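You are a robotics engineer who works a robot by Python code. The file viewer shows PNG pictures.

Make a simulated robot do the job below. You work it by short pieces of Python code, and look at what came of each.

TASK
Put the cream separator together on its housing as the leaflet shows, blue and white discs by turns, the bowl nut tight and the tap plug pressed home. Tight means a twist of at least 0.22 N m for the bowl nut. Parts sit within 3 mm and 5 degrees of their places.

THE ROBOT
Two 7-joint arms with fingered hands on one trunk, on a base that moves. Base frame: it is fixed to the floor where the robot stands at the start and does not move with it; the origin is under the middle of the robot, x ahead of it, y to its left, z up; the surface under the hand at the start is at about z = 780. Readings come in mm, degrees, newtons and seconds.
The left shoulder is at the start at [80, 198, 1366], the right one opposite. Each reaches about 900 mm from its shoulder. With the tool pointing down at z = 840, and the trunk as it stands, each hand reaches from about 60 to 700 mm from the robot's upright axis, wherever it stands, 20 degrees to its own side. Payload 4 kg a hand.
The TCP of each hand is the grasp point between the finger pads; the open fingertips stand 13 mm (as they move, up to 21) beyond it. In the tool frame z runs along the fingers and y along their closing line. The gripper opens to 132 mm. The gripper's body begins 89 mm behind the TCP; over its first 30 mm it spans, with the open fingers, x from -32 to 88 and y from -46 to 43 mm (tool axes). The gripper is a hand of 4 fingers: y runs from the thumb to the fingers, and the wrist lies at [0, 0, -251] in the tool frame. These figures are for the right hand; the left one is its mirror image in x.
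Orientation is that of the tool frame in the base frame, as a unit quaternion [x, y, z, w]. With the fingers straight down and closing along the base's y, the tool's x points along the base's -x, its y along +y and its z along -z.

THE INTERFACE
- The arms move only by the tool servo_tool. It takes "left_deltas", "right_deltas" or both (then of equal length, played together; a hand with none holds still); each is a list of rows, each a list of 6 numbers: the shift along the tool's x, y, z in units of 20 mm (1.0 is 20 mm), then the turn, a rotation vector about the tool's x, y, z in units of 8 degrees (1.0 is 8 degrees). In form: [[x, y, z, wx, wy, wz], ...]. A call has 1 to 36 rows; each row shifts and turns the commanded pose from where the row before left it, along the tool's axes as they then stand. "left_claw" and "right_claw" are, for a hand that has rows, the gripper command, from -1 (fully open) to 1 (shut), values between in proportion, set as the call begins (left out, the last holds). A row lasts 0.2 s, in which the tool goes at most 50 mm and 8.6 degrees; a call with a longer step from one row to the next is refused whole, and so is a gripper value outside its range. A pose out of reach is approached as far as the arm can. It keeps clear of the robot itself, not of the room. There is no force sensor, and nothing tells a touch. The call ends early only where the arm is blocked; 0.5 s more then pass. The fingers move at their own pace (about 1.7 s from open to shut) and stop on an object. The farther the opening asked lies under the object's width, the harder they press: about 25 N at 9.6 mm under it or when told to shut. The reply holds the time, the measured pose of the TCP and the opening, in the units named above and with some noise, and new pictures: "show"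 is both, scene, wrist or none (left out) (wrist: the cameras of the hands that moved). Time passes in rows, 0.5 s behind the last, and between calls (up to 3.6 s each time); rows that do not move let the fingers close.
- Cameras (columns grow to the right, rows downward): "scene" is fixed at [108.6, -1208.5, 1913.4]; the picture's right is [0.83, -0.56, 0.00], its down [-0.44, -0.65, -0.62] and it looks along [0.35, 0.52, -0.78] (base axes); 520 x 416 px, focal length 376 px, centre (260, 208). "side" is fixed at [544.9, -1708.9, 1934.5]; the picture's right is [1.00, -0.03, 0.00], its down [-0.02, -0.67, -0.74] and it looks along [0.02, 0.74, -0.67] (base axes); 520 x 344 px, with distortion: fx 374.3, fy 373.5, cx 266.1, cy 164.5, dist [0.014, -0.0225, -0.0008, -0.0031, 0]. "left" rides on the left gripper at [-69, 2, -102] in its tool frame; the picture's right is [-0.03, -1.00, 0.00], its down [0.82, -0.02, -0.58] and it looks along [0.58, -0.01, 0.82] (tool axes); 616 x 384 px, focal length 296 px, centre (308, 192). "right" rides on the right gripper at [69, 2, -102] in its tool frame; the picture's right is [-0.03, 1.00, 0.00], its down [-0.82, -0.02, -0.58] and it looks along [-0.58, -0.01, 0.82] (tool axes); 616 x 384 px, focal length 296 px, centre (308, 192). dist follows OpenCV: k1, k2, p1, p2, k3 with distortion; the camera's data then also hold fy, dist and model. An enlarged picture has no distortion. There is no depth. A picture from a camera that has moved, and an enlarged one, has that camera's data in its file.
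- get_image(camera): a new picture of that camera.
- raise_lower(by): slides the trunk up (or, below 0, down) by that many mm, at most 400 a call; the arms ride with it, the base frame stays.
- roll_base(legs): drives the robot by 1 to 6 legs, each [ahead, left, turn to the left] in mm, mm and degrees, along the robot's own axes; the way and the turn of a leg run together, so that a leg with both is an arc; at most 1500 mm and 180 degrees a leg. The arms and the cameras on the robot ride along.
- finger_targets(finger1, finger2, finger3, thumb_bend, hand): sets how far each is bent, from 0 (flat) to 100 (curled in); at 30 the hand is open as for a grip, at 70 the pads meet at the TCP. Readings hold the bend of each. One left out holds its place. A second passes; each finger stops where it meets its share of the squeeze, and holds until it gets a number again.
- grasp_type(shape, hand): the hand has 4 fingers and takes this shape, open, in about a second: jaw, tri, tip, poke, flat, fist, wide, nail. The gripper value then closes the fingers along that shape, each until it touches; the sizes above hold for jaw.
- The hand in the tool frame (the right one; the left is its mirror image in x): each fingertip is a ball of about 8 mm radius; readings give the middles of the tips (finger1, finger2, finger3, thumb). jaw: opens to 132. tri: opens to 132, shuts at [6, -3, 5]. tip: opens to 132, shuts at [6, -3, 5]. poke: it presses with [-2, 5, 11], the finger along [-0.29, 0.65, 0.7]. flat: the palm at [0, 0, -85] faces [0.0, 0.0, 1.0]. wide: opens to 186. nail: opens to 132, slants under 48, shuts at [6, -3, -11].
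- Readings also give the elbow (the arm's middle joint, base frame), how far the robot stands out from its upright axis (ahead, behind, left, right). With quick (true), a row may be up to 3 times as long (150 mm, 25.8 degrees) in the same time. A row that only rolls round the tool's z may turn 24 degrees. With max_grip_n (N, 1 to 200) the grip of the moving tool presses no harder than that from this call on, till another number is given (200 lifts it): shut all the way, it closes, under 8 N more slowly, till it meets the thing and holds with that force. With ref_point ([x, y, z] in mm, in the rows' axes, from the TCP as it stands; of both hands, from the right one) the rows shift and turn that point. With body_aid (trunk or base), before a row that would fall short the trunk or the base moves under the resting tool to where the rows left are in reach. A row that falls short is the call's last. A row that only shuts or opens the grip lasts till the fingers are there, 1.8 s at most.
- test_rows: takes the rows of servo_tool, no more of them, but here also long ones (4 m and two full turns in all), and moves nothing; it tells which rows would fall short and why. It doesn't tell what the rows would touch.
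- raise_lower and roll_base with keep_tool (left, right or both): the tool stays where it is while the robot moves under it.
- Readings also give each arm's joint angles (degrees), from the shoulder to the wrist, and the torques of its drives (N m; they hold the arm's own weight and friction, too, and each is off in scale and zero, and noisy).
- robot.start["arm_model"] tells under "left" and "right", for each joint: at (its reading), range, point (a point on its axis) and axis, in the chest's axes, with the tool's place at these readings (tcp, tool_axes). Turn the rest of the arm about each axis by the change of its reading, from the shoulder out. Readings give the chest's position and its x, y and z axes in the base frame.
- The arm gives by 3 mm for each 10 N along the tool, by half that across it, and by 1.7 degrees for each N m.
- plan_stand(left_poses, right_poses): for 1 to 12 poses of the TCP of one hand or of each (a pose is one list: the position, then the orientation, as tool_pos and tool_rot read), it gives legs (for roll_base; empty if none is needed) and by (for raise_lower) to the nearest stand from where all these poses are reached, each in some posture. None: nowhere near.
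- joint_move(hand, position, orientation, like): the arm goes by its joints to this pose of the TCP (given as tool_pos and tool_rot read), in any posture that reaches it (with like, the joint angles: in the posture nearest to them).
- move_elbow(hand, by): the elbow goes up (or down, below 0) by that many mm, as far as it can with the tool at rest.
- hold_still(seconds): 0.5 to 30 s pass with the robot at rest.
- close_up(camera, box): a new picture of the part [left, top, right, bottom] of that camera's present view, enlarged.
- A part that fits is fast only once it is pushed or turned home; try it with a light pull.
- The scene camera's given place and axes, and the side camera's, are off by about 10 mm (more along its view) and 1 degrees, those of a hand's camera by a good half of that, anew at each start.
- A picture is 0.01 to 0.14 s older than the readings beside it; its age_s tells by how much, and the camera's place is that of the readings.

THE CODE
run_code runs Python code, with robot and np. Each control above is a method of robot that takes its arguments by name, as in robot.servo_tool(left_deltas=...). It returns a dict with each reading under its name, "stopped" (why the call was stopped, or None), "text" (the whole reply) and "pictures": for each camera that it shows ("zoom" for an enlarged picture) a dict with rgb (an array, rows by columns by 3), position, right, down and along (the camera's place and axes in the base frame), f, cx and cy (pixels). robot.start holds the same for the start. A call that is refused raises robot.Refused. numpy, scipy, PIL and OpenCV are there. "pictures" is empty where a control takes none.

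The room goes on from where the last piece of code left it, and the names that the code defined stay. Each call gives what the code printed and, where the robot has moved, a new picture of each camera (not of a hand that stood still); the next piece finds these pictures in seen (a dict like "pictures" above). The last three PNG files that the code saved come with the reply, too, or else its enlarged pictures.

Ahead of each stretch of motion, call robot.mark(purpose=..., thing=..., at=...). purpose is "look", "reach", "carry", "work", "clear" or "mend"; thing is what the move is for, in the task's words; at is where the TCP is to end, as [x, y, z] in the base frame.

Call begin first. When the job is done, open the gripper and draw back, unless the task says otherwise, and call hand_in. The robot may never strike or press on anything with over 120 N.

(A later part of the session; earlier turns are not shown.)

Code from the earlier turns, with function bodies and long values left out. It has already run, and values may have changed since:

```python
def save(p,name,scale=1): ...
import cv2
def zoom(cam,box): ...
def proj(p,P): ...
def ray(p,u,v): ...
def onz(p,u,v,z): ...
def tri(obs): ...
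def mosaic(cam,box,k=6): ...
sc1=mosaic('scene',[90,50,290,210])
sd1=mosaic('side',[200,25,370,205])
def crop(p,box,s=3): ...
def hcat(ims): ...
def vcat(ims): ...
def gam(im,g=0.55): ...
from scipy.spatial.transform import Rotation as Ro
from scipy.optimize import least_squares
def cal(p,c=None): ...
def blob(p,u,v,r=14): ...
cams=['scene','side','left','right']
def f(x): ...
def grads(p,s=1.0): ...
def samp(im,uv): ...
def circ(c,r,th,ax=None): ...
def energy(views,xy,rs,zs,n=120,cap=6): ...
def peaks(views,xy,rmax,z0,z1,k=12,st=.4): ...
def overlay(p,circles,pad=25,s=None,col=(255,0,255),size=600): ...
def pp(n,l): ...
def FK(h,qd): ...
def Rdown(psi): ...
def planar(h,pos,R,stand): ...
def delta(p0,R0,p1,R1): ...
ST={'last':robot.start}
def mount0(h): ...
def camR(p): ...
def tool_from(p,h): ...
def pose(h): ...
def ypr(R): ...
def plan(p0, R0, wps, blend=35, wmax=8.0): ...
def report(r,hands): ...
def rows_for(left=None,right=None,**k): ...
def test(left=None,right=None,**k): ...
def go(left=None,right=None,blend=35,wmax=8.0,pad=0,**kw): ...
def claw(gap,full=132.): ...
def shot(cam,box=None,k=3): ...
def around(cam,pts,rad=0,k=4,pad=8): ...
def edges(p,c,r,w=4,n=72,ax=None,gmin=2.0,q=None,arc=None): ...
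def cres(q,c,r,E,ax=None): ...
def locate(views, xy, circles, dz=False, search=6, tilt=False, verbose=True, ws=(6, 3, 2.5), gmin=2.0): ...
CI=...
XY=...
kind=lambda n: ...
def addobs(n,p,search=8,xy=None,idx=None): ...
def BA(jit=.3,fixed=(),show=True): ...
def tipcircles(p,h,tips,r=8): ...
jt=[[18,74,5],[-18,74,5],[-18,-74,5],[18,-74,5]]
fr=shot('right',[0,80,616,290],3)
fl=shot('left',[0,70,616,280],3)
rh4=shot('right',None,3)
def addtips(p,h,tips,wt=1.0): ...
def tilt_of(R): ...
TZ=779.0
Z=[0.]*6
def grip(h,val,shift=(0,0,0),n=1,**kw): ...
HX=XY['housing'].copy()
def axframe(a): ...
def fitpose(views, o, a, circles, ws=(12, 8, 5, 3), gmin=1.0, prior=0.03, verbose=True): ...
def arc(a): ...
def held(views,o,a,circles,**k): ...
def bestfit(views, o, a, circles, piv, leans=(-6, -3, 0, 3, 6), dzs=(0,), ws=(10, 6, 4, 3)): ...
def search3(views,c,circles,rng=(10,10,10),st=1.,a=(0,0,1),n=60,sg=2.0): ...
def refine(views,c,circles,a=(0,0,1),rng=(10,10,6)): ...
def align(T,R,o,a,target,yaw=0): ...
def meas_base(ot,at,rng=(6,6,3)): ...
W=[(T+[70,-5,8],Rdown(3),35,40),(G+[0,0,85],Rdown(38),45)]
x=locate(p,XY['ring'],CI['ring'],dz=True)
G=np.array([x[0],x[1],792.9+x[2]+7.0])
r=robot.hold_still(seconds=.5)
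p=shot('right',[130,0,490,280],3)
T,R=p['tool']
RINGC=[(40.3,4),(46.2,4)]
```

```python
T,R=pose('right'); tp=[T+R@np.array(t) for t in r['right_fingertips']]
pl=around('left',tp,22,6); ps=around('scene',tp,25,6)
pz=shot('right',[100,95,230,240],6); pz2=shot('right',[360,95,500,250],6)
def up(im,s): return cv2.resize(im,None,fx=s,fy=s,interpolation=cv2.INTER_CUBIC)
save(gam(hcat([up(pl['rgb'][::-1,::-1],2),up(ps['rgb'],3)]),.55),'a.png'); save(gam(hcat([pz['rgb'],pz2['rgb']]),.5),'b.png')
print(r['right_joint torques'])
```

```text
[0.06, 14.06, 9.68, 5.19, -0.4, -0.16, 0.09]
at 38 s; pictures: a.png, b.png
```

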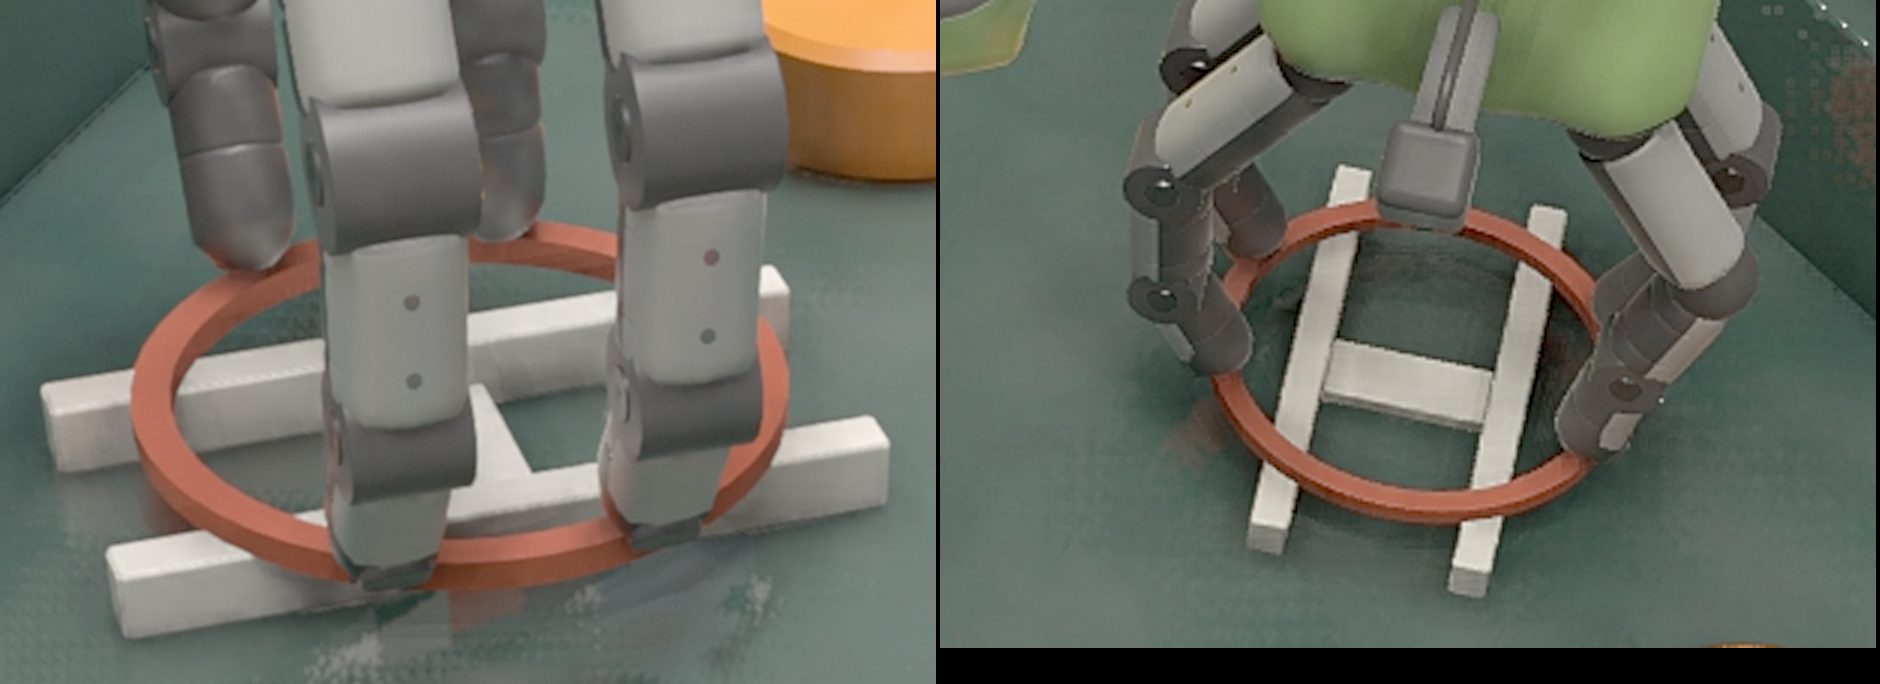

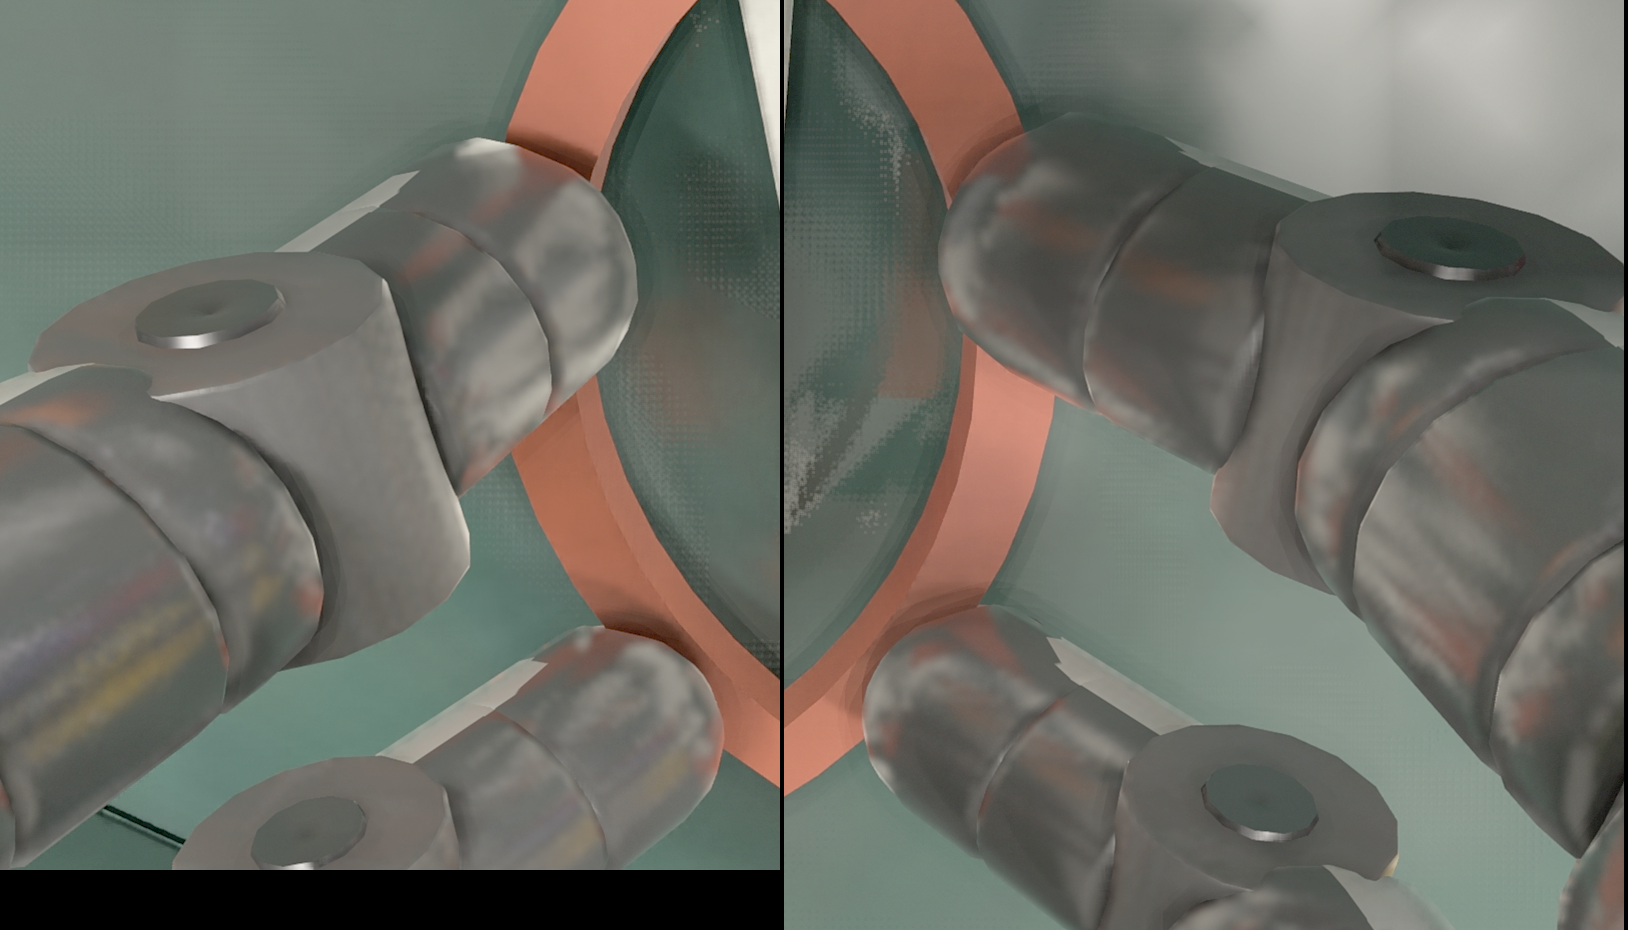

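```python
robot.mark(purpose='carry',thing='rubber ring',at=[498.,-440.,945.])
r=robot.servo_tool(right_deltas=[[0,0,-.2,0,0,0],[0,0,-.25,0,0,0],[0,0,-.25,0,0,0],Z]); report(r,['right']); print(r['right_fingertips'])
p=shot('right',[130,0,490,280],3); T,R=p['tool']
c,e=refine([p],T+R@np.array([1,-1,18]),RINGC,rng=(5,5,10))
ot,at=held([p],c,[0,0,1],RINGC,ws=(4,3))
tp=[T+R@np.array(t) for t in r['right_fingertips']]; pl=around('left',tp,22,6)
save(hcat([overlay(p,ST['geo'],30,size=600),gam(up(pl['rgb'][::-1,::-1],2),.55)]),'a.png')
```

```text
right t 39.7 pos [ 899.7  -559.13  813.82] yaw/tx/ty [38.15, 0.28, 0.07] read [899.2, -558.0, 814.3] gap 67.0 q [-12, 33, 22, 26, 151, 97, 34] cz 1360.9
[[18.8, 41.5, 4.6], [-18.2, 39.6, 5.2], [-17.4, -43.0, 5.4], [18.4, -41.3, 5.6]]
  origin [ 899.3  -562.09  798.72] axis lean deg [0.29 0.29] n 99 med 0.46
  in tool [ 2.22 -2.05 15.1 ] axis [-0.67 -0.08]
at 40 s; pictures: scene, right, side, a.png
```

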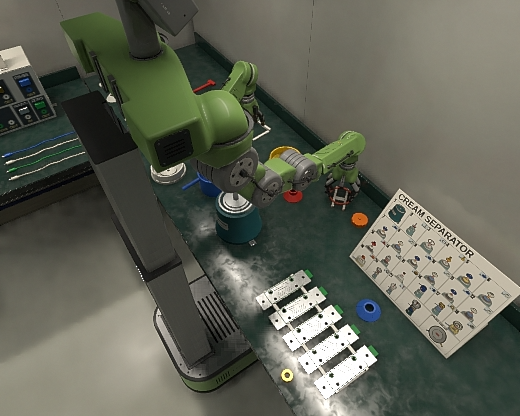

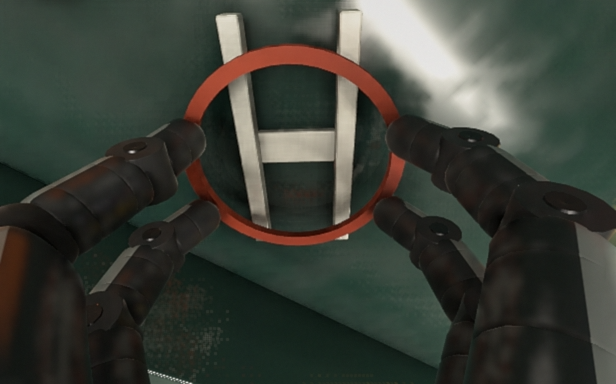

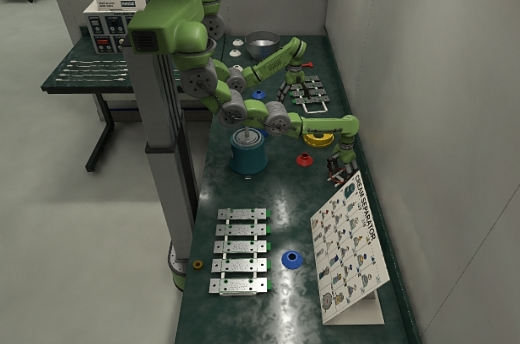

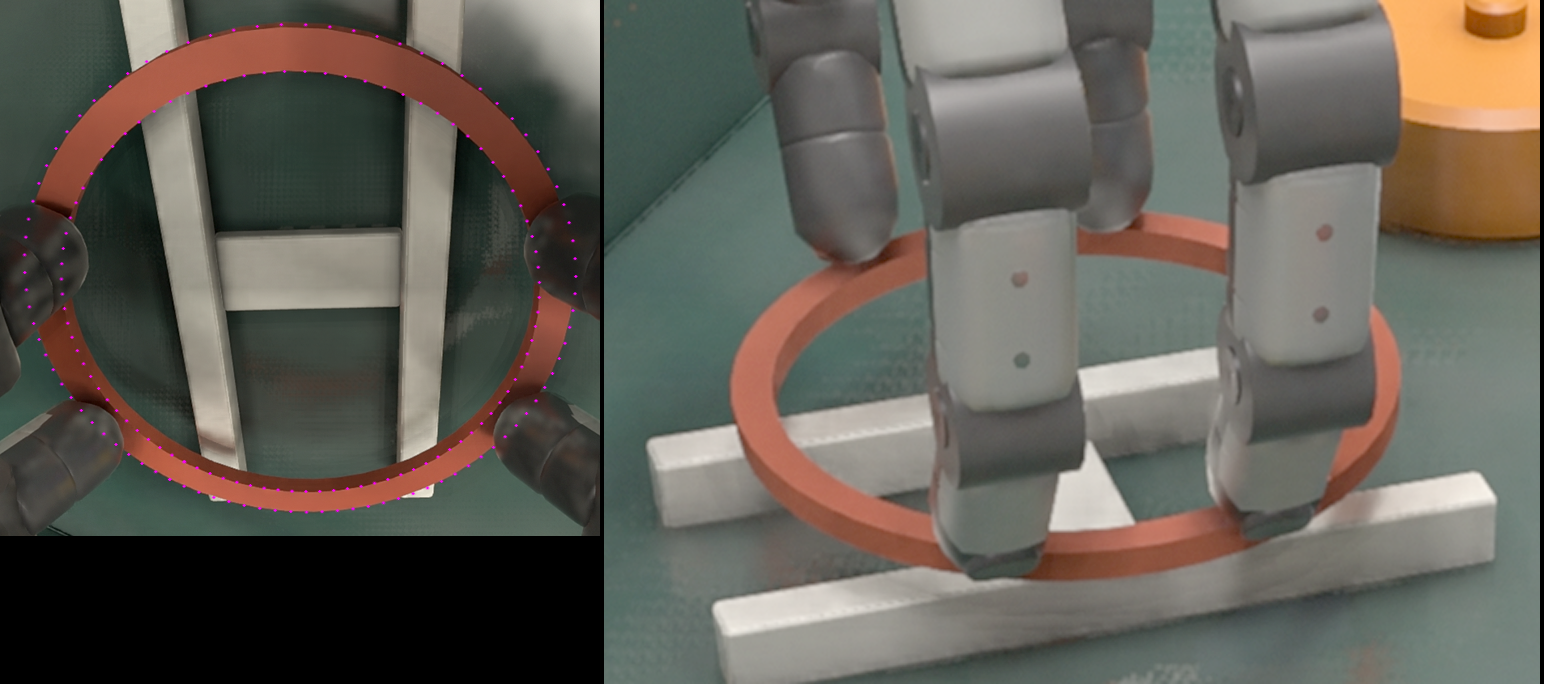

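```python
r=robot.raise_lower(by=68); report(r,['right'])
T,R=pose('right'); Rh=Rdown(30); oh=Rh@ot
top=np.array([HX[0]-oh[0],HX[1]-oh[1],1058]); low=top.copy(); low[2]=944+15.5
W=[(T+[-60,15,90],Rdown(38),30,60),(top+[110,-35,0],Rdown(32),32,60),(top,Rh,22,8),(low,Rh,22)]
if test(right=W):
    r=go(right=W[:2]+[(top,Rh,22)])
    p=shot('right',[130,0,490,280],3); T,R=p['tool']
    ot,at=held([p],T+R@ot,R@at,RINGC,ws=(6,4,3)); g=ST['geo']
    x=locate(p,HX,CI['housing']+[(72.6,919)],dz=True); print('housing in tool',R.T@(np.array([x[0],x[1],930+x[2]])-T))
    save(overlay(p,g+ST['geo'],30,size=600),'a.png')
```

```text
right t 41.0 pos [ 900.42 -558.63  882.92] yaw/tx/ty [38.11, 0.22, 0.14] read [898.5, -558.8, 882.1] gap 67.0 q [-11, 32, 25, 23, 151, 96, 34] cz 1423.6
22 rows: every row is in reach
right t 45.1 pos [ 497.09 -435.63 1057.53] yaw/tx/ty [30.02, 0.25, -0.07] read [495.9, -434.3, 1059.0] gap 67.0 q [-60, -56, 87, 86, 111, 158, 50] cz 1423.6
  origin [ 496.23 -438.65 1042.09] axis lean deg [0.43 0.21] n 106 med 0.45
  in tool [ 2.3  -2.14 15.43] axis [-0.66 -0.21]
  fit [498.19, -440.36, -0.28, -0.0, -0.0] n 150 med px 0.23
housing in tool [  1.81  -4.24 127.81]
at 45 s; pictures: scene, right, left, side, a.png
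```

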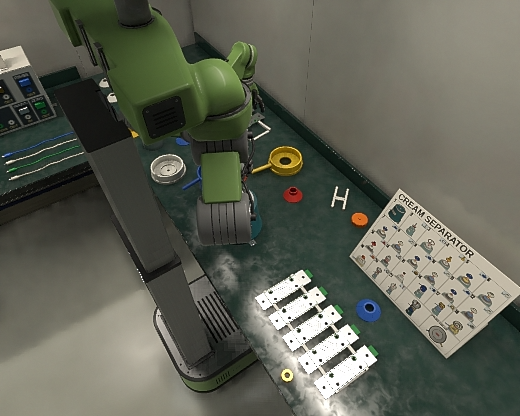

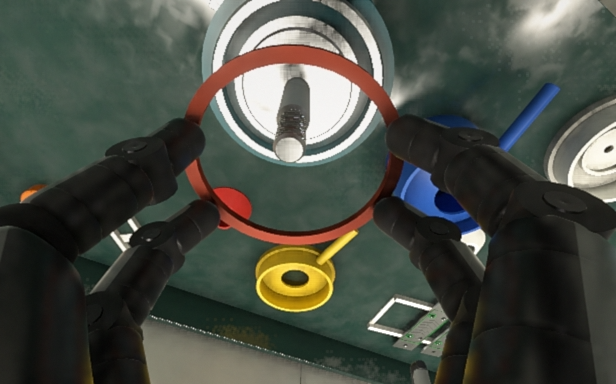

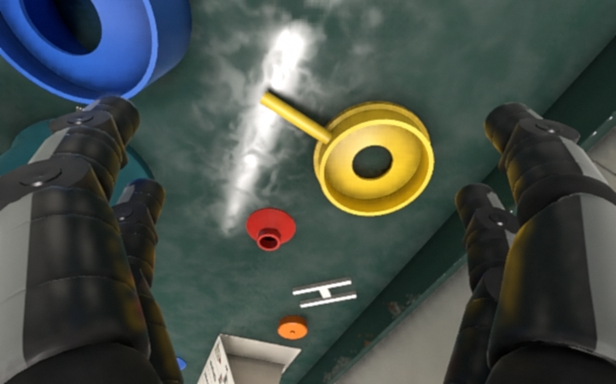

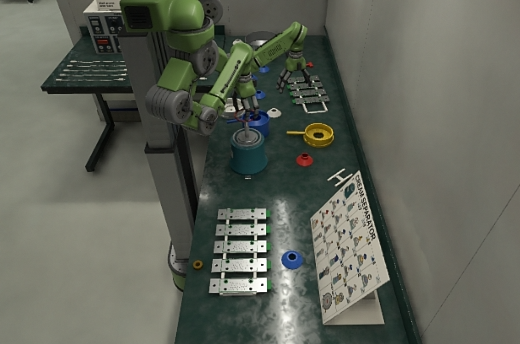

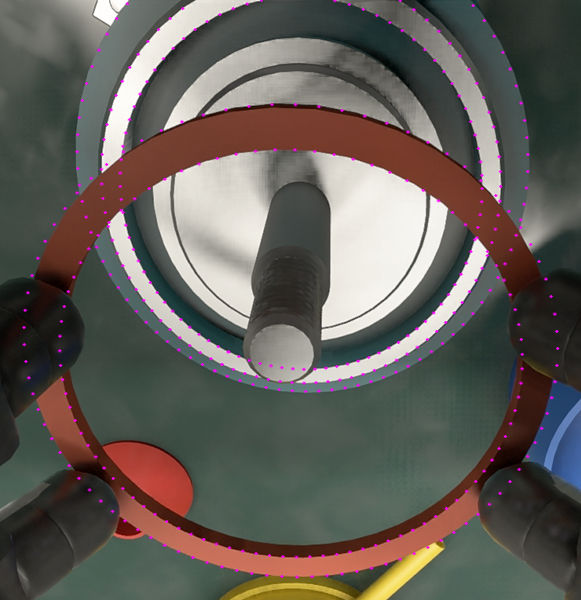

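```python
o=T+R@ot; a=R@at
T2,R2=align(T,R,o,[0,0,1],[x[0]+.3,x[1]-.3,939.5+x[2]])
r=go(right=[(T2+[0,0,80],R2,20,10),(T2,R2,22)])
p=shot('right',[130,0,490,280],4); T,R=p['tool']
def arcfit(p,o,a,specs,ws=(6,4,3),tilt=True,gmin=1.0,verbose=True,dz=True):
    # specs: (r,h,side): side 'near'/'far'/'all' as seen from the camera
    q=cal(p); A0=axframe(a); x=np.zeros(5); o=np.array(o,float); d=A0.T@(q['position']-o); a0=np.degrees(np.arctan2(d[1],d[0]))
    arcs={'near':(a0-95,a0+95),'far':(a0+85,a0+275),'all':(0,356)}
    def geo(x):
        A=A0@Ro.from_rotvec(np.radians([x[3],x[4],0])).as_matrix(); return [(o+x[:3]+A[:,2]*h,r,A) for r,h,_ in specs]
    pr=np.array([.03,.03,.03 if dz else 50]+[.05 if tilt else 50]*2)
    for w in ws:
        O=[(j,edges(p,c,r,w,ax=A,q=q,gmin=gmin,n=90,arc=arcs[specs[j][2]])) for j,(c,r,A) in enumerate(geo(x))]; O=[t for t in O if len(t[1])>4]
        def f(x):
            G=geo(x); return np.concatenate([cres(q,G[j][0],G[j][1],E,G[j][2]) for j,E in O]+[x*pr])
        s=least_squares(f,x,loss='cauchy',f_scale=max(.8,w/4)); x=s.x
    G=geo(x); ST['geo']=[(*c,r,A) for c,r,A in G]; a=G[0][2][:,2]; ST['med']=float(np.median(abs(s.fun))); ST['n']=len(s.fun)
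    if verbose: print('  origin',o+x[:3],'lean',np.degrees(np.arcsin(a[:2])),'n',len(s.fun),'med',round(ST['med'],2))
    return o+x[:3],a
RS=[(40.3,4,'near'),(46.2,4,'far'),(46.2,0,'near'),(40.3,0,'far')]
o,a=arcfit(p,T+R@ot,R@at,RS); g=ST['geo']; ot=R.T@(o-T); at=R.T@a; print(ot)
x=locate(p,HX,CI['housing']+[(72.6,919)],dz=True); g+=ST['geo']
ob,ab=arcfit(p,[x[0]+.3,x[1]-.3,921.7+x[2]],[0,0,1],[(38.9,12.6,'all'),(46.2,7.9,'near'),(9.2,12.6,'near')],tilt=False); g+=ST['geo']
print('ring - base',o-ob)
save(overlay(p,g,30,size=1000),'a.png')
```

```text
right t 46.7 pos [ 500.3  -437.17  954.68] yaw/tx/ty [29.6, 0.01, -0.23] read [499.4, -437.3, 956.2] gap 67.0 q [-59, -41, 55, 94, 126, 140, 65] cz 1423.6
  origin [ 499.46 -440.23  939.23] lean [0.4  0.26] n 166 med 0.46
[ 2.21 -2.19 15.46]
  fit [498.47, -439.56, 0.01, -0.0, -0.0] n 82 med px 0.53
  origin [ 498.73 -439.73  922.59] lean [-0.74 -0.  ] n 160 med 0.49
ring - base [ 0.73 -0.5  16.64]
at 47 s; pictures: scene, right, side, a.png
```

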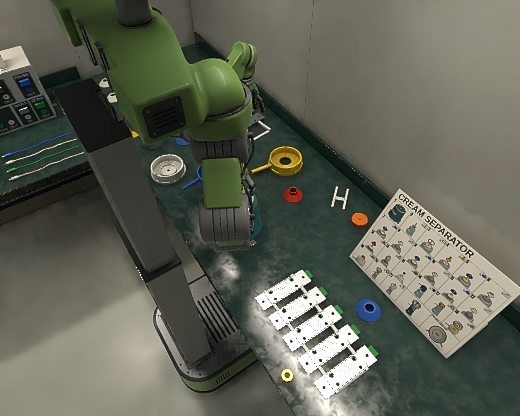

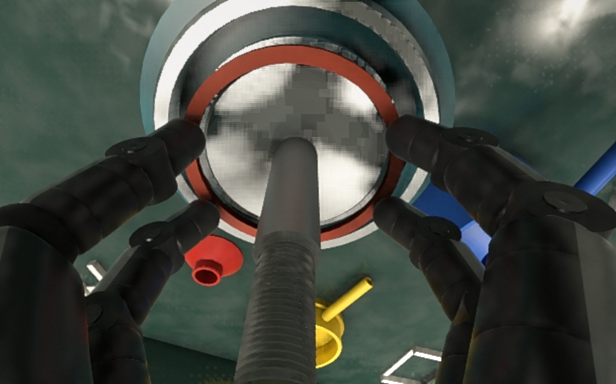

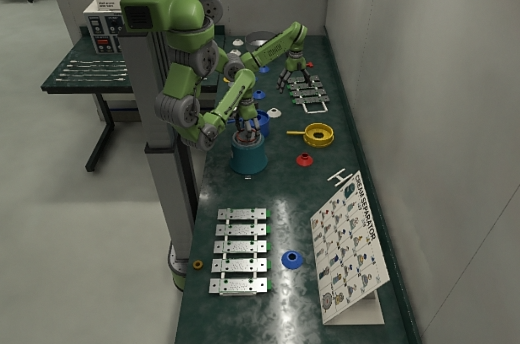

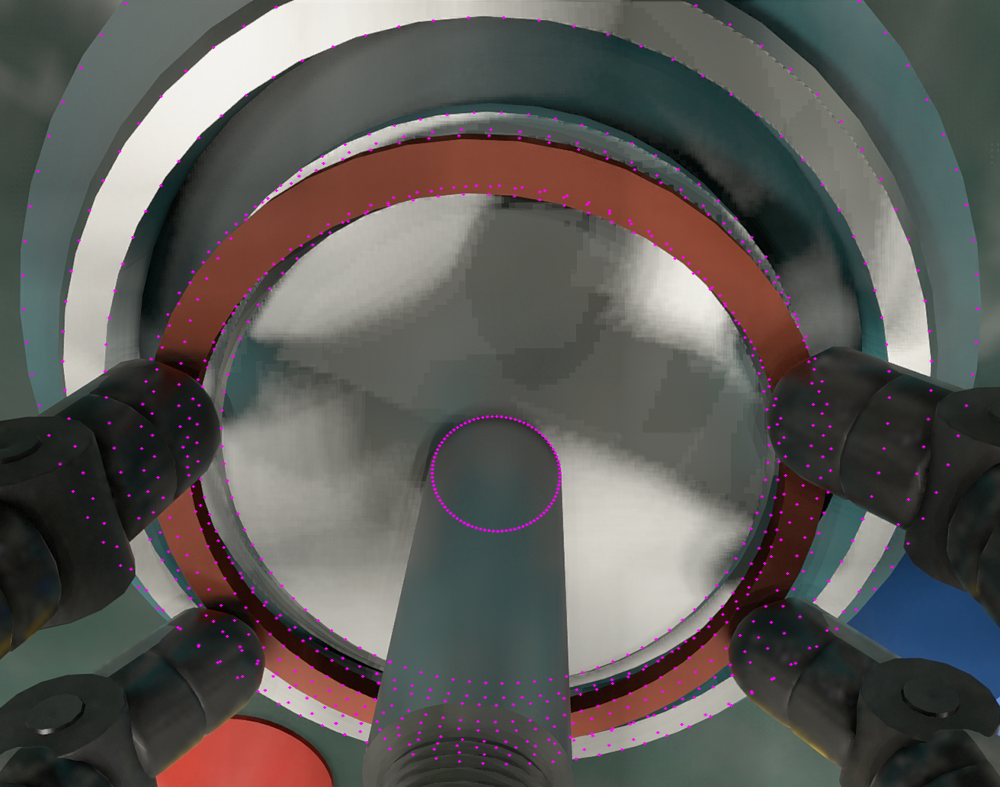

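```python
d=np.r_[(ob-o)[:2],0]
r=go(right=[(T+d+[0,0,-2],R,2,0),(T+d+[0,0,-10.5],R,2.5)],pad=1); print(r['right_joint torques'])
def meas_ring():
    p=shot('right',[130,0,490,280],4); T,R=p['tool']
    o,a=arcfit(p,T+R@ot,R@at,RS); g=ST['geo']; print(R.T@(o-T))
    x=locate(p,HX,CI['housing']+[(72.6,919)],dz=True); g+=ST['geo']; print('ring rel. housing',o-x[:3]); return p,g
p,g=meas_ring()
save(overlay(p,g,30,size=800),'a.png')
```

```text
right t 48.0 pos [ 499.09 -438.54  946.76] yaw/tx/ty [29.5, 0.14, -0.16] read [498.2, -437.7, 948.6] gap 66.9 q [-59, -40, 53, 95, 128, 138, 67] cz 1423.7
[-1.14, 3.19, 7.99, 6.54, 0.34, 0.21, 0.1]
  origin [ 498.53 -441.69  930.67] lean [-0.01 -0.17] n 132 med 0.32
[ 2.06 -2.39 16.11]
  fit [498.63, -440.77, 0.64, -0.0, 0.0] n 75 med px 0.47
ring rel. housing [ -0.11  -0.92 930.03]
at 48 s; pictures: scene, right, side, a.png
```

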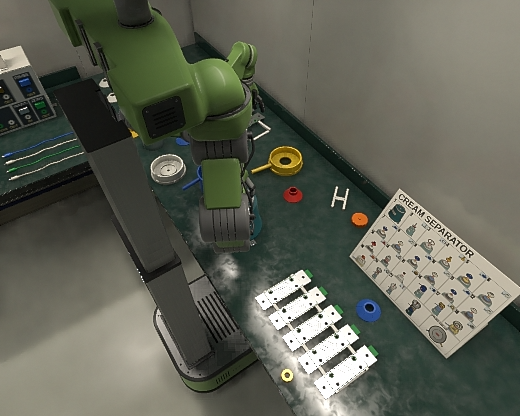

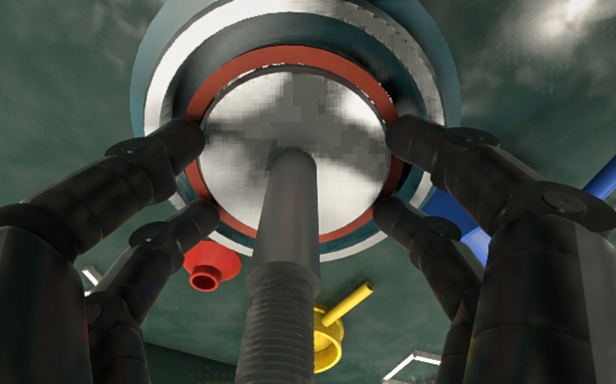

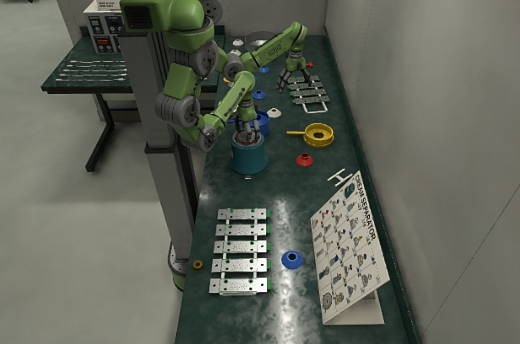

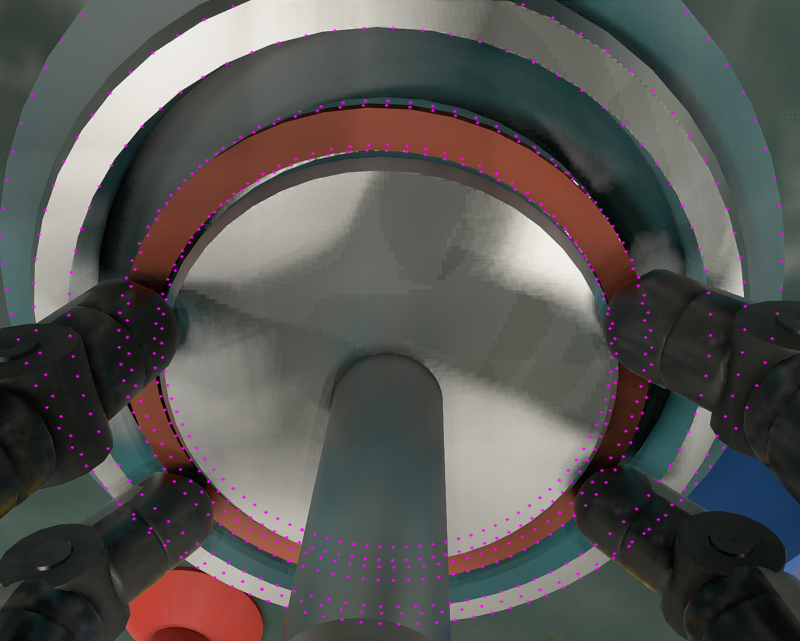

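```python
robot.mark(purpose='clear',thing='rubber ring',at=[340.,-1070.,1000.])
r=grip('right',claw(79),n=1)
T,R=pose('right')
W=[(T+[0,0,108],R,25,25),((585,-600,1050),Rdown(10),45,120),((560,-900,1020),Rdown(-30),45,120),((340,-1070,1000),Rdown(-60),45)]
if test(right=W):
    r=go(right=W[:1]); p,g=meas_ring() if False else (shot('right',[170,0,430,220],4),None)
    x=locate(p,HX,CI['housing']+[(72.6,919)],dz=True); g=ST['geo']
    o,a=arcfit(p,[x[0]+.3,x[1]-.3,929.6+x[2]],[0,0,1],RS[:3]); print('ring rel. housing',o-x[:3]); save(overlay(p,g+ST['geo'],30,size=600),'a.png')
```

```text
right t 49.3 pos [ 497.8  -438.72  945.89] yaw/tx/ty [29.59, 0.0, -0.2] read [499.0, -438.8, 946.9] gap 79.4 q [-59, -40, 53, 95, 128, 137, 67] cz 1423.6
  tips [[17.6, 48.0, 4.9], [-18.6, 46.1, 4.7], [-18.9, -48.1, 5.3], [19.2, -49.0, 5.5]] [46.0, 47.0, 46.0, 46.0]
22 rows: right hand would fall short: row 11, 12, 13, 14, 15, 16, 17, 18, 19, 20, 21, 22 (row 11: the arm would meet the robot's body; short by 24.0 mm and 3.0 degrees; another posture of the arm reaches the last pose; with body_aid the robot looks for a place from which the rows are in reach)
at 49 s; pictures: scene, right, side
```

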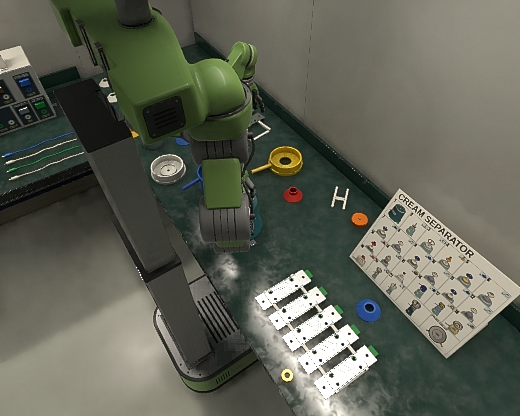

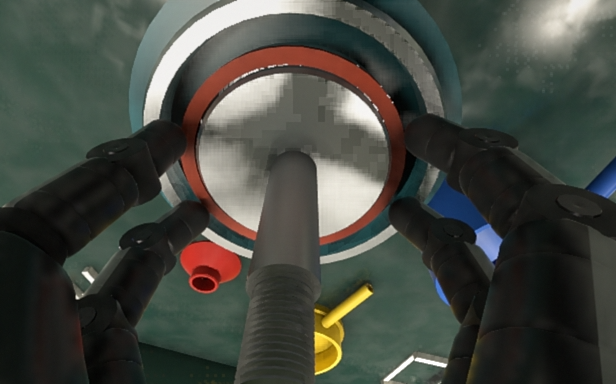

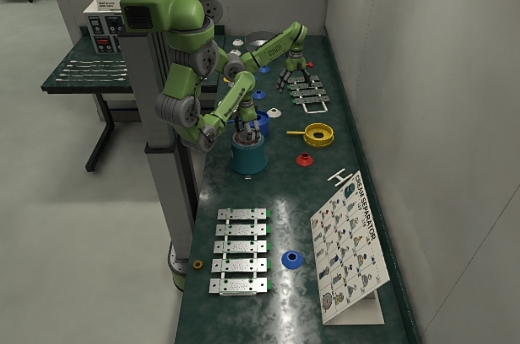

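```python
W=[(T+[0,0,108],R,25,25),((680,-490,1030),Rdown(15),45,120),((740,-760,985),Rdown(-15),45,150),((600,-1040,985),Rdown(-40),45,150),((370,-1110,985),Rdown(-60),45)]
test(right=W)
def test_at(h,stand,wps,dz=0):
    # tries poses as if the base stood at stand (x,y) with the trunk dz higher
    b=np.array(ST['last']['robot x, y, heading'][:2]); sh=np.r_[b-np.array(stand),-dz]
    p,R=pose(h); rows=[]
    for w,Rw in wps:
        w=np.array(w,float)+sh; rows.append([float(v) for v in delta(p,R,w,Rw)]); p,R=w,Rw
    t=robot.test_rows(**{h+'_deltas':rows})['text']; print(stand,'; '.join(l for l in t.split('\n') if 'fingertips at' not in l))
for st in ((250,-70),(220,-100),(200,-120)):
    test_at('left',st,[((*XY['dist'],900),Rdown(150)),((*XY['dist'],830),Rdown(150)),((*XY['dist'],900),Rdown(150)),((600,150,960),Rdown(130)),((640,-150,1060),Rdown(100)),((*HX,1095),Rdown(80)),((*HX,950),Rdown(80))])
```

```text
28 rows: every row is in reach
(250, -70) left hand would fall short: row 4, 5, 6, 7 (row 4: the arm would meet the robot's body; short by 193.0 mm and 13.0 degrees; another posture of the arm reaches the last pose; with body_aid the robot looks for a place from which the rows are in reach)
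(220, -100) left hand would fall short: row 5, 6, 7 (row 5: the arm would meet the other arm; short by 91.0 mm and 8.0 degrees; the last pose is in reach with the trunk moved by -100.0 mm; with body_aid the robot looks for a place from which the rows are in reach)
(200, -120) left hand would fall short: row 5, 6, 7 (row 5: the arm would meet the other arm; short by 67.0 mm and 6.0 degrees; the last pose is in reach with the trunk moved by -100.0 mm; with body_aid the robot looks for a place from which the rows are in reach)
at 49 s; pictures: scene, side
```

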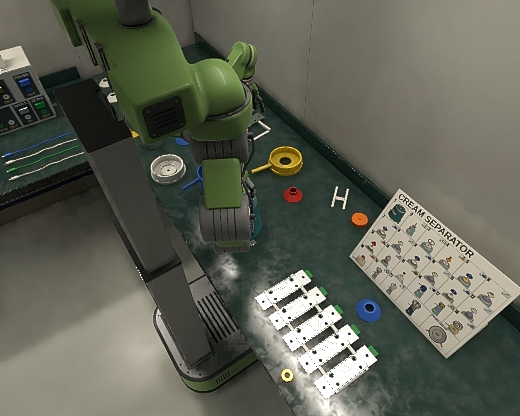

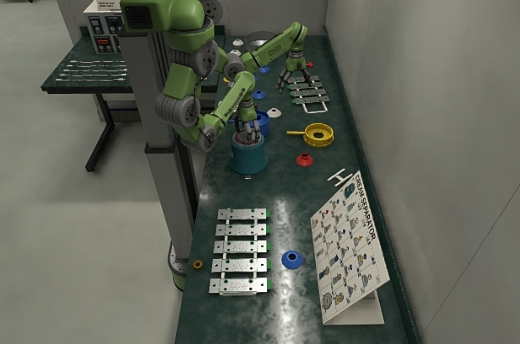

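```python
r=go(right=W)
for st in ((250,-70),(220,-60),(200,-80),(180,-90),(200,-120),(150,-150)):
    sh=np.array(st)+[79,198]
    def pol(rho,az,z): return (sh[0]+rho*np.cos(np.radians(az)),sh[1]+rho*np.sin(np.radians(az)),z)
    print('housing rho',np.hypot(*(HX-sh)).round(),'w3',np.hypot(*(XY['w3']-sh)).round(),end=' ')
    test_at('left',st,[((*XY['dist'],900),Rdown(150)),((*XY['dist'],830),Rdown(150)),((*XY['dist'],900),Rdown(150)),(pol(370,20,930),Rdown(130)),(pol(460,-25,1020),Rdown(100)),((*HX,1095),Rdown(80)),((*HX,980),Rdown(80)),((*HX,950),Rdown(80))])
```

```text
right t 56.0 pos [  374.9  -1109.82   983.1 ] yaw/tx/ty [-59.63, -0.15, 0.01] read [375.4, -1108.8, 983.8] gap 80.3 q [88, -6, 61, 50, 132, 131, 14] cz 1432.7
housing rho 593.0 w3 527.0 (250, -70) every row is in reach
housing rho 611.0 w3 522.0 (220, -60) left hand would fall short: row 8 (row 8: the arm is stretched; short by 8.0 mm and 0.0 degrees; the last pose is in reach with the trunk moved by -50.0 mm; with body_aid the robot looks for a place from which the rows are in reach)
housing rho 600.0 w3 546.0 (200, -80) every row is in reach
housing rho 598.0 w3 561.0 (180, -90) every row is in reach
housing rho 563.0 w3 585.0 (200, -120) every row is in reach
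housing rho 557.0 w3 627.0 (150, -150) every row is in reach
at 56 s; pictures: scene, right, side
```

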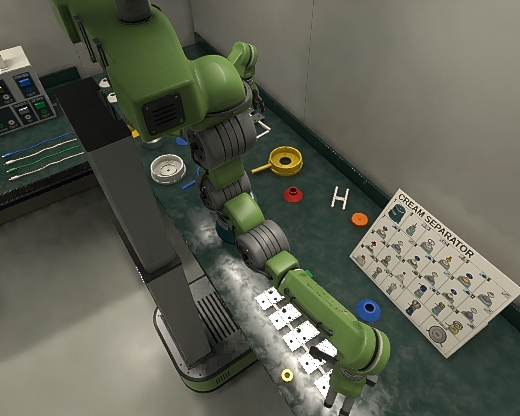

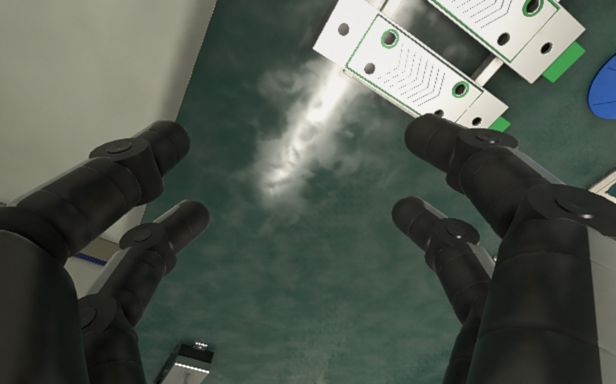

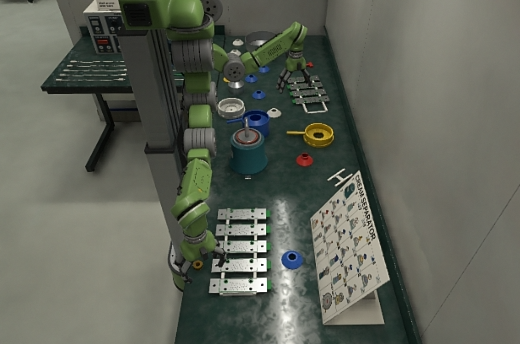

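```python
sdh=shot('side',[225,110,275,165],6)
o,a=fitpose([sdh],[*HX,921.7],[0,0,1],[(46.2,11.9),(6.3,108.1)],ws=(4,3)); save(overlay(sdh,ST['geo'],30,size=500),'a.png')
robot.mark(purpose='reach',thing='distributor',at=[float(XY['dist'][0]),float(XY['dist'][1]),830.])
r=robot.roll_base(legs=[[-84,377,0.4]]); report(r,['left']); print(r['robot x, y, heading'])
pp('dist',peaks([sc1,sd1],XY['dist'],42,776,845,8,.3))
psi=165; G=np.array([*XY['dist'],TZ+44])-Rdown(psi)@[-18,0,5.5]
W=[((520,300,930),Rdown(140),40,80),(G+[0,0,55],Rdown(psi),30)]
test(left=W+[(G,Rdown(psi),15)])
```

```text
origin [ 498.04 -444.4   925.48] axis lean deg [0.04 0.18] n 112 med 0.04
left t 59.0 pos [ 636.03  205.34 1024.19] yaw/tx/ty [110.22, 0.17, -0.28] read [635.9, 205.4, 1025.0] gap 132.0 q [15, -18, 56, 80, 106, 164, -69] cz 1434.4
[200.1, -88.2, -0.0]
dist [(9.2, 839.3, 0.89), (12.5, 839.0, 0.6), (36.5, 782.6, 0.53), (13.1, 799.4, 0.47), (2.0, 833.3, 0.22), (18.5, 800.0, 0.22), (2.3, 835.1, 0.22), (2.0, 843.8, 0.21)]
14 rows: every row is in reach
at 59 s; pictures: scene, right, left, side, a.png
```

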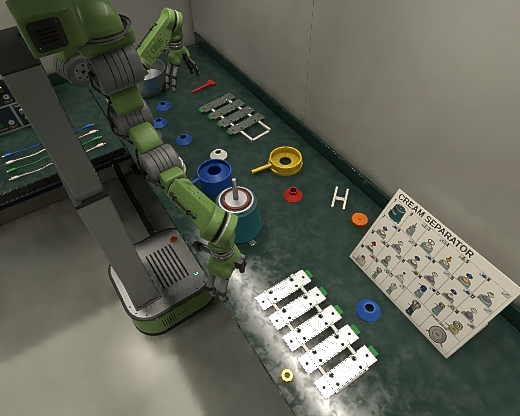

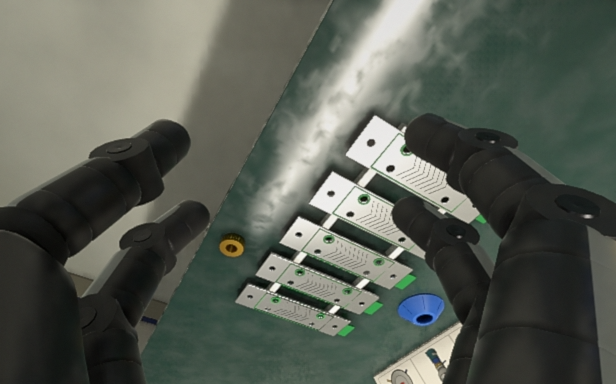

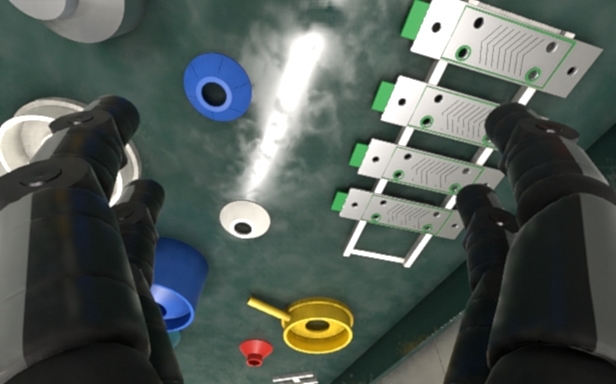

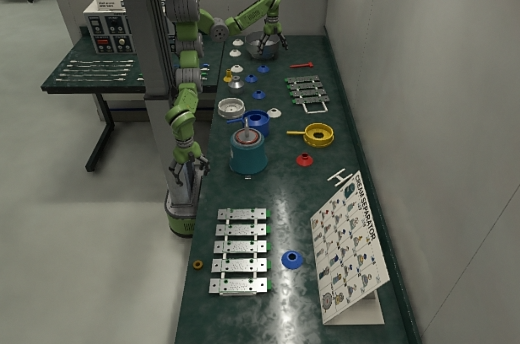

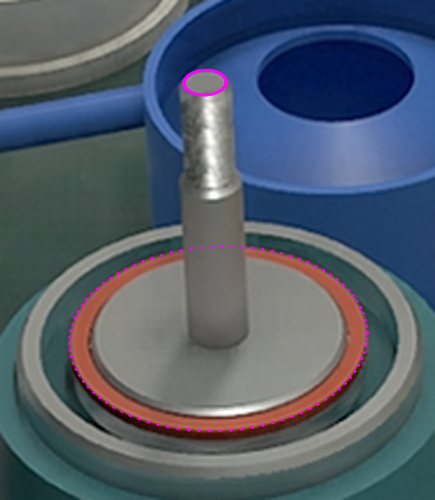

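```python
lh3=shot('left',[150,0,470,384],3)
r=go(left=W,left_claw=claw(50)); print(r['left_fingertips'])
p=shot('left',None,3); T,R=p['tool']; lh4=p
DS=[(9.3,60.4),(12.5,60.4),(36.4,3.4)]
x=locate(p,XY['dist'],[(r_,TZ+h_) for r_,h_ in DS],dz=True); print(R.T@(np.array([x[0],x[1],TZ+44+x[2]])-T))
save(overlay(p,ST['geo']+tipcircles(p,'left',r['left_fingertips']),60,size=800),'a.png')
pp('dist',peaks([sc1,sd1,p],XY['dist'],42,776,845,8,.3))
```

```text
left t 62.2 pos [398.12 314.37 882.96] yaw/tx/ty [164.75, -0.04, 0.33] read [398.0, 313.4, 882.4] gap 49.8 q [60, -33, 28, 104, 137, 123, -27] cz 1433.2
[[-17.8, 32.9, 5.7], [18.3, 33.2, 6.1], [18.0, -32.5, 5.1], [-17.5, -32.5, 4.4]]
  fit [379.84, 319.12, -2.23, 0.0, -0.0] n 130 med px 0.43
[-18.76   0.56  62.23]
dist [(8.9, 839.3, 0.66), (11.3, 840.5, 0.5), (12.5, 838.7, 0.49), (35.3, 781.4, 0.44), (36.2, 779.3, 0.42), (36.8, 782.6, 0.42), (14.0, 799.7, 0.35), (10.1, 835.7, 0.32)]
at 62 s; pictures: scene, left, side, a.png
```

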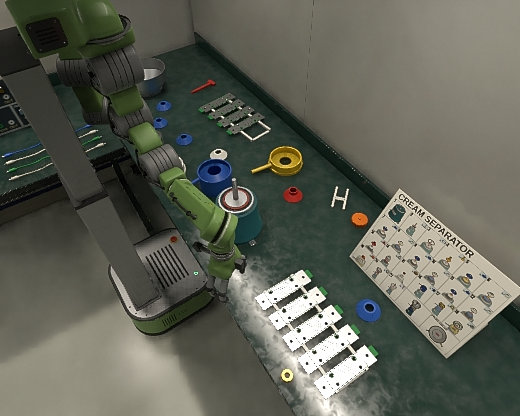

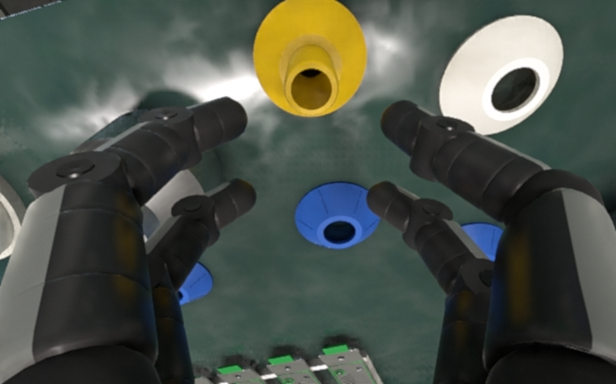

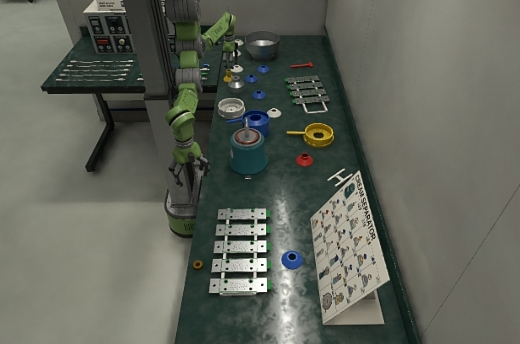

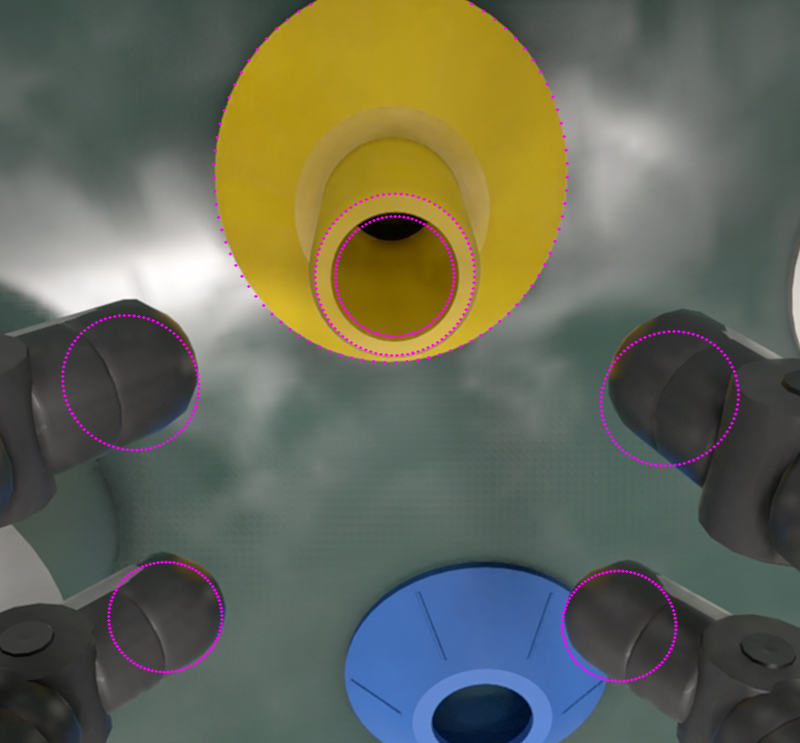

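```python
CI['dist']=[[9.4,839.5],[12.5,839.5],[36.4,782.2]]
for n,v in (('dist',lh4),('b_b',lh4),('w_a',lh4),('b3',lh3),('w1',lh3),('yel',lh3),('red',lh3)): print(n,addobs(n,v,search=4))
for v in (sc1,sd1): addobs('dist',v,search=2,idx=[2])
rh5=shot('right',[100,80,520,340],3)
ST['extra']=[]
def addtips(p,h,tips,w=22):
    T,R=p['tool']; i=cams.index(h); q=cal(p)
    for t,c in zip(tips,tipcircles(p,h,tips)):
        A=c[4]; th=np.radians(np.arange(0,360,2.)); uv=proj(q,circ(c[:3],8,th,A))-proj(q,c[:3]); sgn=np.sign(p['cx']-proj(q,c[:3])[0,0])
        ang=np.degrees(np.arctan2(uv[:,1],uv[:,0]*sgn)); m=(ang>-45)&(ang<35); tt=np.unwrap(np.sort(np.angle(np.exp(1j*(th[m]-th[np.argmin(abs(ang))])))))+th[np.argmin(abs(ang))]
        E=edges(p,c[:3],8,w=w,n=24,ax=A,arc=(np.degrees(tt[0]),np.degrees(tt[-1])),gmin=1.5)
        if len(E)<10: continue
        def f(x): return cres(q,np.array(c[:3])+A[:,:2]@x,7.9,E,A)
        s=least_squares(f,[0,0],loss='cauchy',f_scale=1.5); cc=np.array(c[:3])+A[:,:2]@s.x; uvc=proj(q,cc)[0]
        print(h,t,len(E),'shift px',uvc-proj(q,c[:3])[0],np.median(abs(s.fun)).round(2))
        ST['extra'].append((list(range(6*i,6*i+6)),lambda v,p=p,c=c,uvc=uvc:(proj(cal(p,v),c[:3])[0]-uvc)/5.0,1))
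addtips(lh4,'left',[[-18,33,5.3],[18,33,5.3],[18,-32.7,5.3],[-18,-32.7,5.3]]); addtips(fl,'left',jt)
addtips(rh5,'right',[[18,48,5],[-18,48,5],[-18,-48,5],[18,-48,5]]); addtips(fr,'right',jt); addtips(rh4,'right',[[18,30.4,5.1],[-18,30.4,5.1],[-18,-30,5.1],[18,-30.4,5.5]])
BA(jit=.9,show=False); BA(jit=.9)
print({k:np.round(v,1).tolist() for k,v in XY.items()}); print({k:np.round(v,1).tolist() for k,v in CI.items()})
save(vcat([overlay(rh5,tipcircles(rh5,'right',[[18,48,5],[-18,48,5],[-18,-48,5],[18,-48,5]]),60,s=1),overlay(lh4,tipcircles(lh4,'left',r['left_fingertips']),60,s=1)]),'a.png')
```

```text
dist [379.82 319.14  -2.26   0.    -0.  ]
b_b [512.67 311.55  -0.74  -0.    -0.  ]
w_a [422.11 437.48  -0.21  -0.    -0.  ]
b3 [554.48 128.38  -0.55   0.     0.  ]
w1 [632.02 -55.1    0.08  -0.     0.  ]
yel [ 841.61 -272.81   -0.63    0.      0.  ]
red [ 754.8  -438.55   -0.5     0.     -0.  ]
left [-18, 33, 5.3] 20 shift px [  0.66 -13.69] 0.31
left [18, 33, 5.3] 24 shift px [ 3.1  -8.21] 0.26
left [18, -32.7, 5.3] 23 shift px [ 0.84 -7.09] 0.19
left [-18, -32.7, 5.3] 20 shift px [  6.95 -12.43] 0.31
left [18, 74, 5] 23 shift px [ 1.03 -6.12] 0.48
left [-18, 74, 5] 19 shift px [ -1.14 -12.89] 0.51
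left [-18, -74, 5] 16 shift px [ -0.05 -12.89] 0.37
left [18, -74, 5] 20 shift px [-1.29 -3.8 ] 0.61
right [18, 48, 5] 18 shift px [-1.26  3.86] 0.5
right [-18, 48, 5] 17 shift px [0.03 8.46] 0.19
right [-18, -48, 5] 24 shift px [-1.57  8.1 ] 0.26
right [18, -48, 5] 24 shift px [1.18 2.9 ] 0.25
right [18, 74, 5] 20 shift px [-1.51  3.49] 0.21
right [-18, 74, 5] 16 shift px [-0.71  7.29] 0.19
right [-18, -74, 5] 21 shift px [1.6  7.87] 0.12
right [18, -74, 5] 19 shift px [-2.02  2.61] 0.5
right [18, 30.4, 5.1] 24 shift px [15.93  2.51] 0.43
right [-18, 30.4, 5.1] 14 shift px [12.26 10.13] 0.37
right [-18, -30, 5.1] 22 shift px [-16.93   6.65] 0.24
scene [1.25, -0.7, 1.17, -5.49, 3.25, -10.31] +- [0.03, 0.04, 0.04, 1.14, 0.82, 1.32]
side [-0.61, -0.08, 0.5, 0.47, 0.33, -10.93] +- [0.02, 0.04, 0.04, 1.35, 0.81, 1.69]
left [-0.76, -0.19, 0.32, -1.24, 4.61, 5.03] +- [0.05, 0.06, 0.06, 0.28, 0.26, 0.4]
right [0.45, -0.22, -0.12, 3.88, 0.03, 7.41] +- [0.06, 0.06, 0.06, 0.27, 0.23, 0.37]
shot offsets [[-0.56, 0.77, -0.4], [0.11, -0.76, 0.88], [-0.89, -0.64, -0.88], [-0.44, -0.71, -0.49], [0.15, 0.24, 0.04], [-0.1, 0.11, -0.02], [0.76, -0.5, -0.13]]
   poor left red 1 2.43 29
{'housing': [497.4, -440.7], 'base': [741.6, -634.0], 'red': [756.3, -438.8], 'ring': [899.8, -559.8], 'yel': [842.8, -272.5], 'float': [879.4, -689.3], 'hood': [427.5, 186.8], 'fch': [404.7, -21.1], 'nut': [321.0, -979.6], 'dist': [380.4, 318.5], 'w1': [633.3, -56.1], 'b3': [555.6, 128.0], 'b_far': [654.1, -966.9], 'b_a': [590.0, 426.9], 'b_b': [513.7, 311.0], 'w_a': [423.1, 436.9], 'w3': [412.3, 648.0], 'w4': [429.4, 809.2]}
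{'housing': [[55.8, 932.2], [61.4, 932.3]], 'base': [[46.1, 786.9], [6.3, 887.1]], 'disc': [[13.7, 801.3], [38.1, 782.3]], 'red': [[13.8, 814.3], [16.3, 814.4], [38.1, 782.3]], 'ring': [[40.3, 793.0], [46.2, 793.1]], 'yel': [[68.2, 819.3], [62.8, 819.1], [26.2, 797.2]], 'float': [[30.1, 797.0]], 'hood': [[23.7, 863.4], [8.0, 863.3]], 'fch': [[68.1, 819.3], [62.8, 819.2], [5.5, 789.2]], 'nut': [[8.1, 793.3], [16.2, 793.3]], 'dist': [[9.4, 839.4], [12.4, 839.4], [36.0, 782.2]]}
at 62 s; pictures: a.png
```

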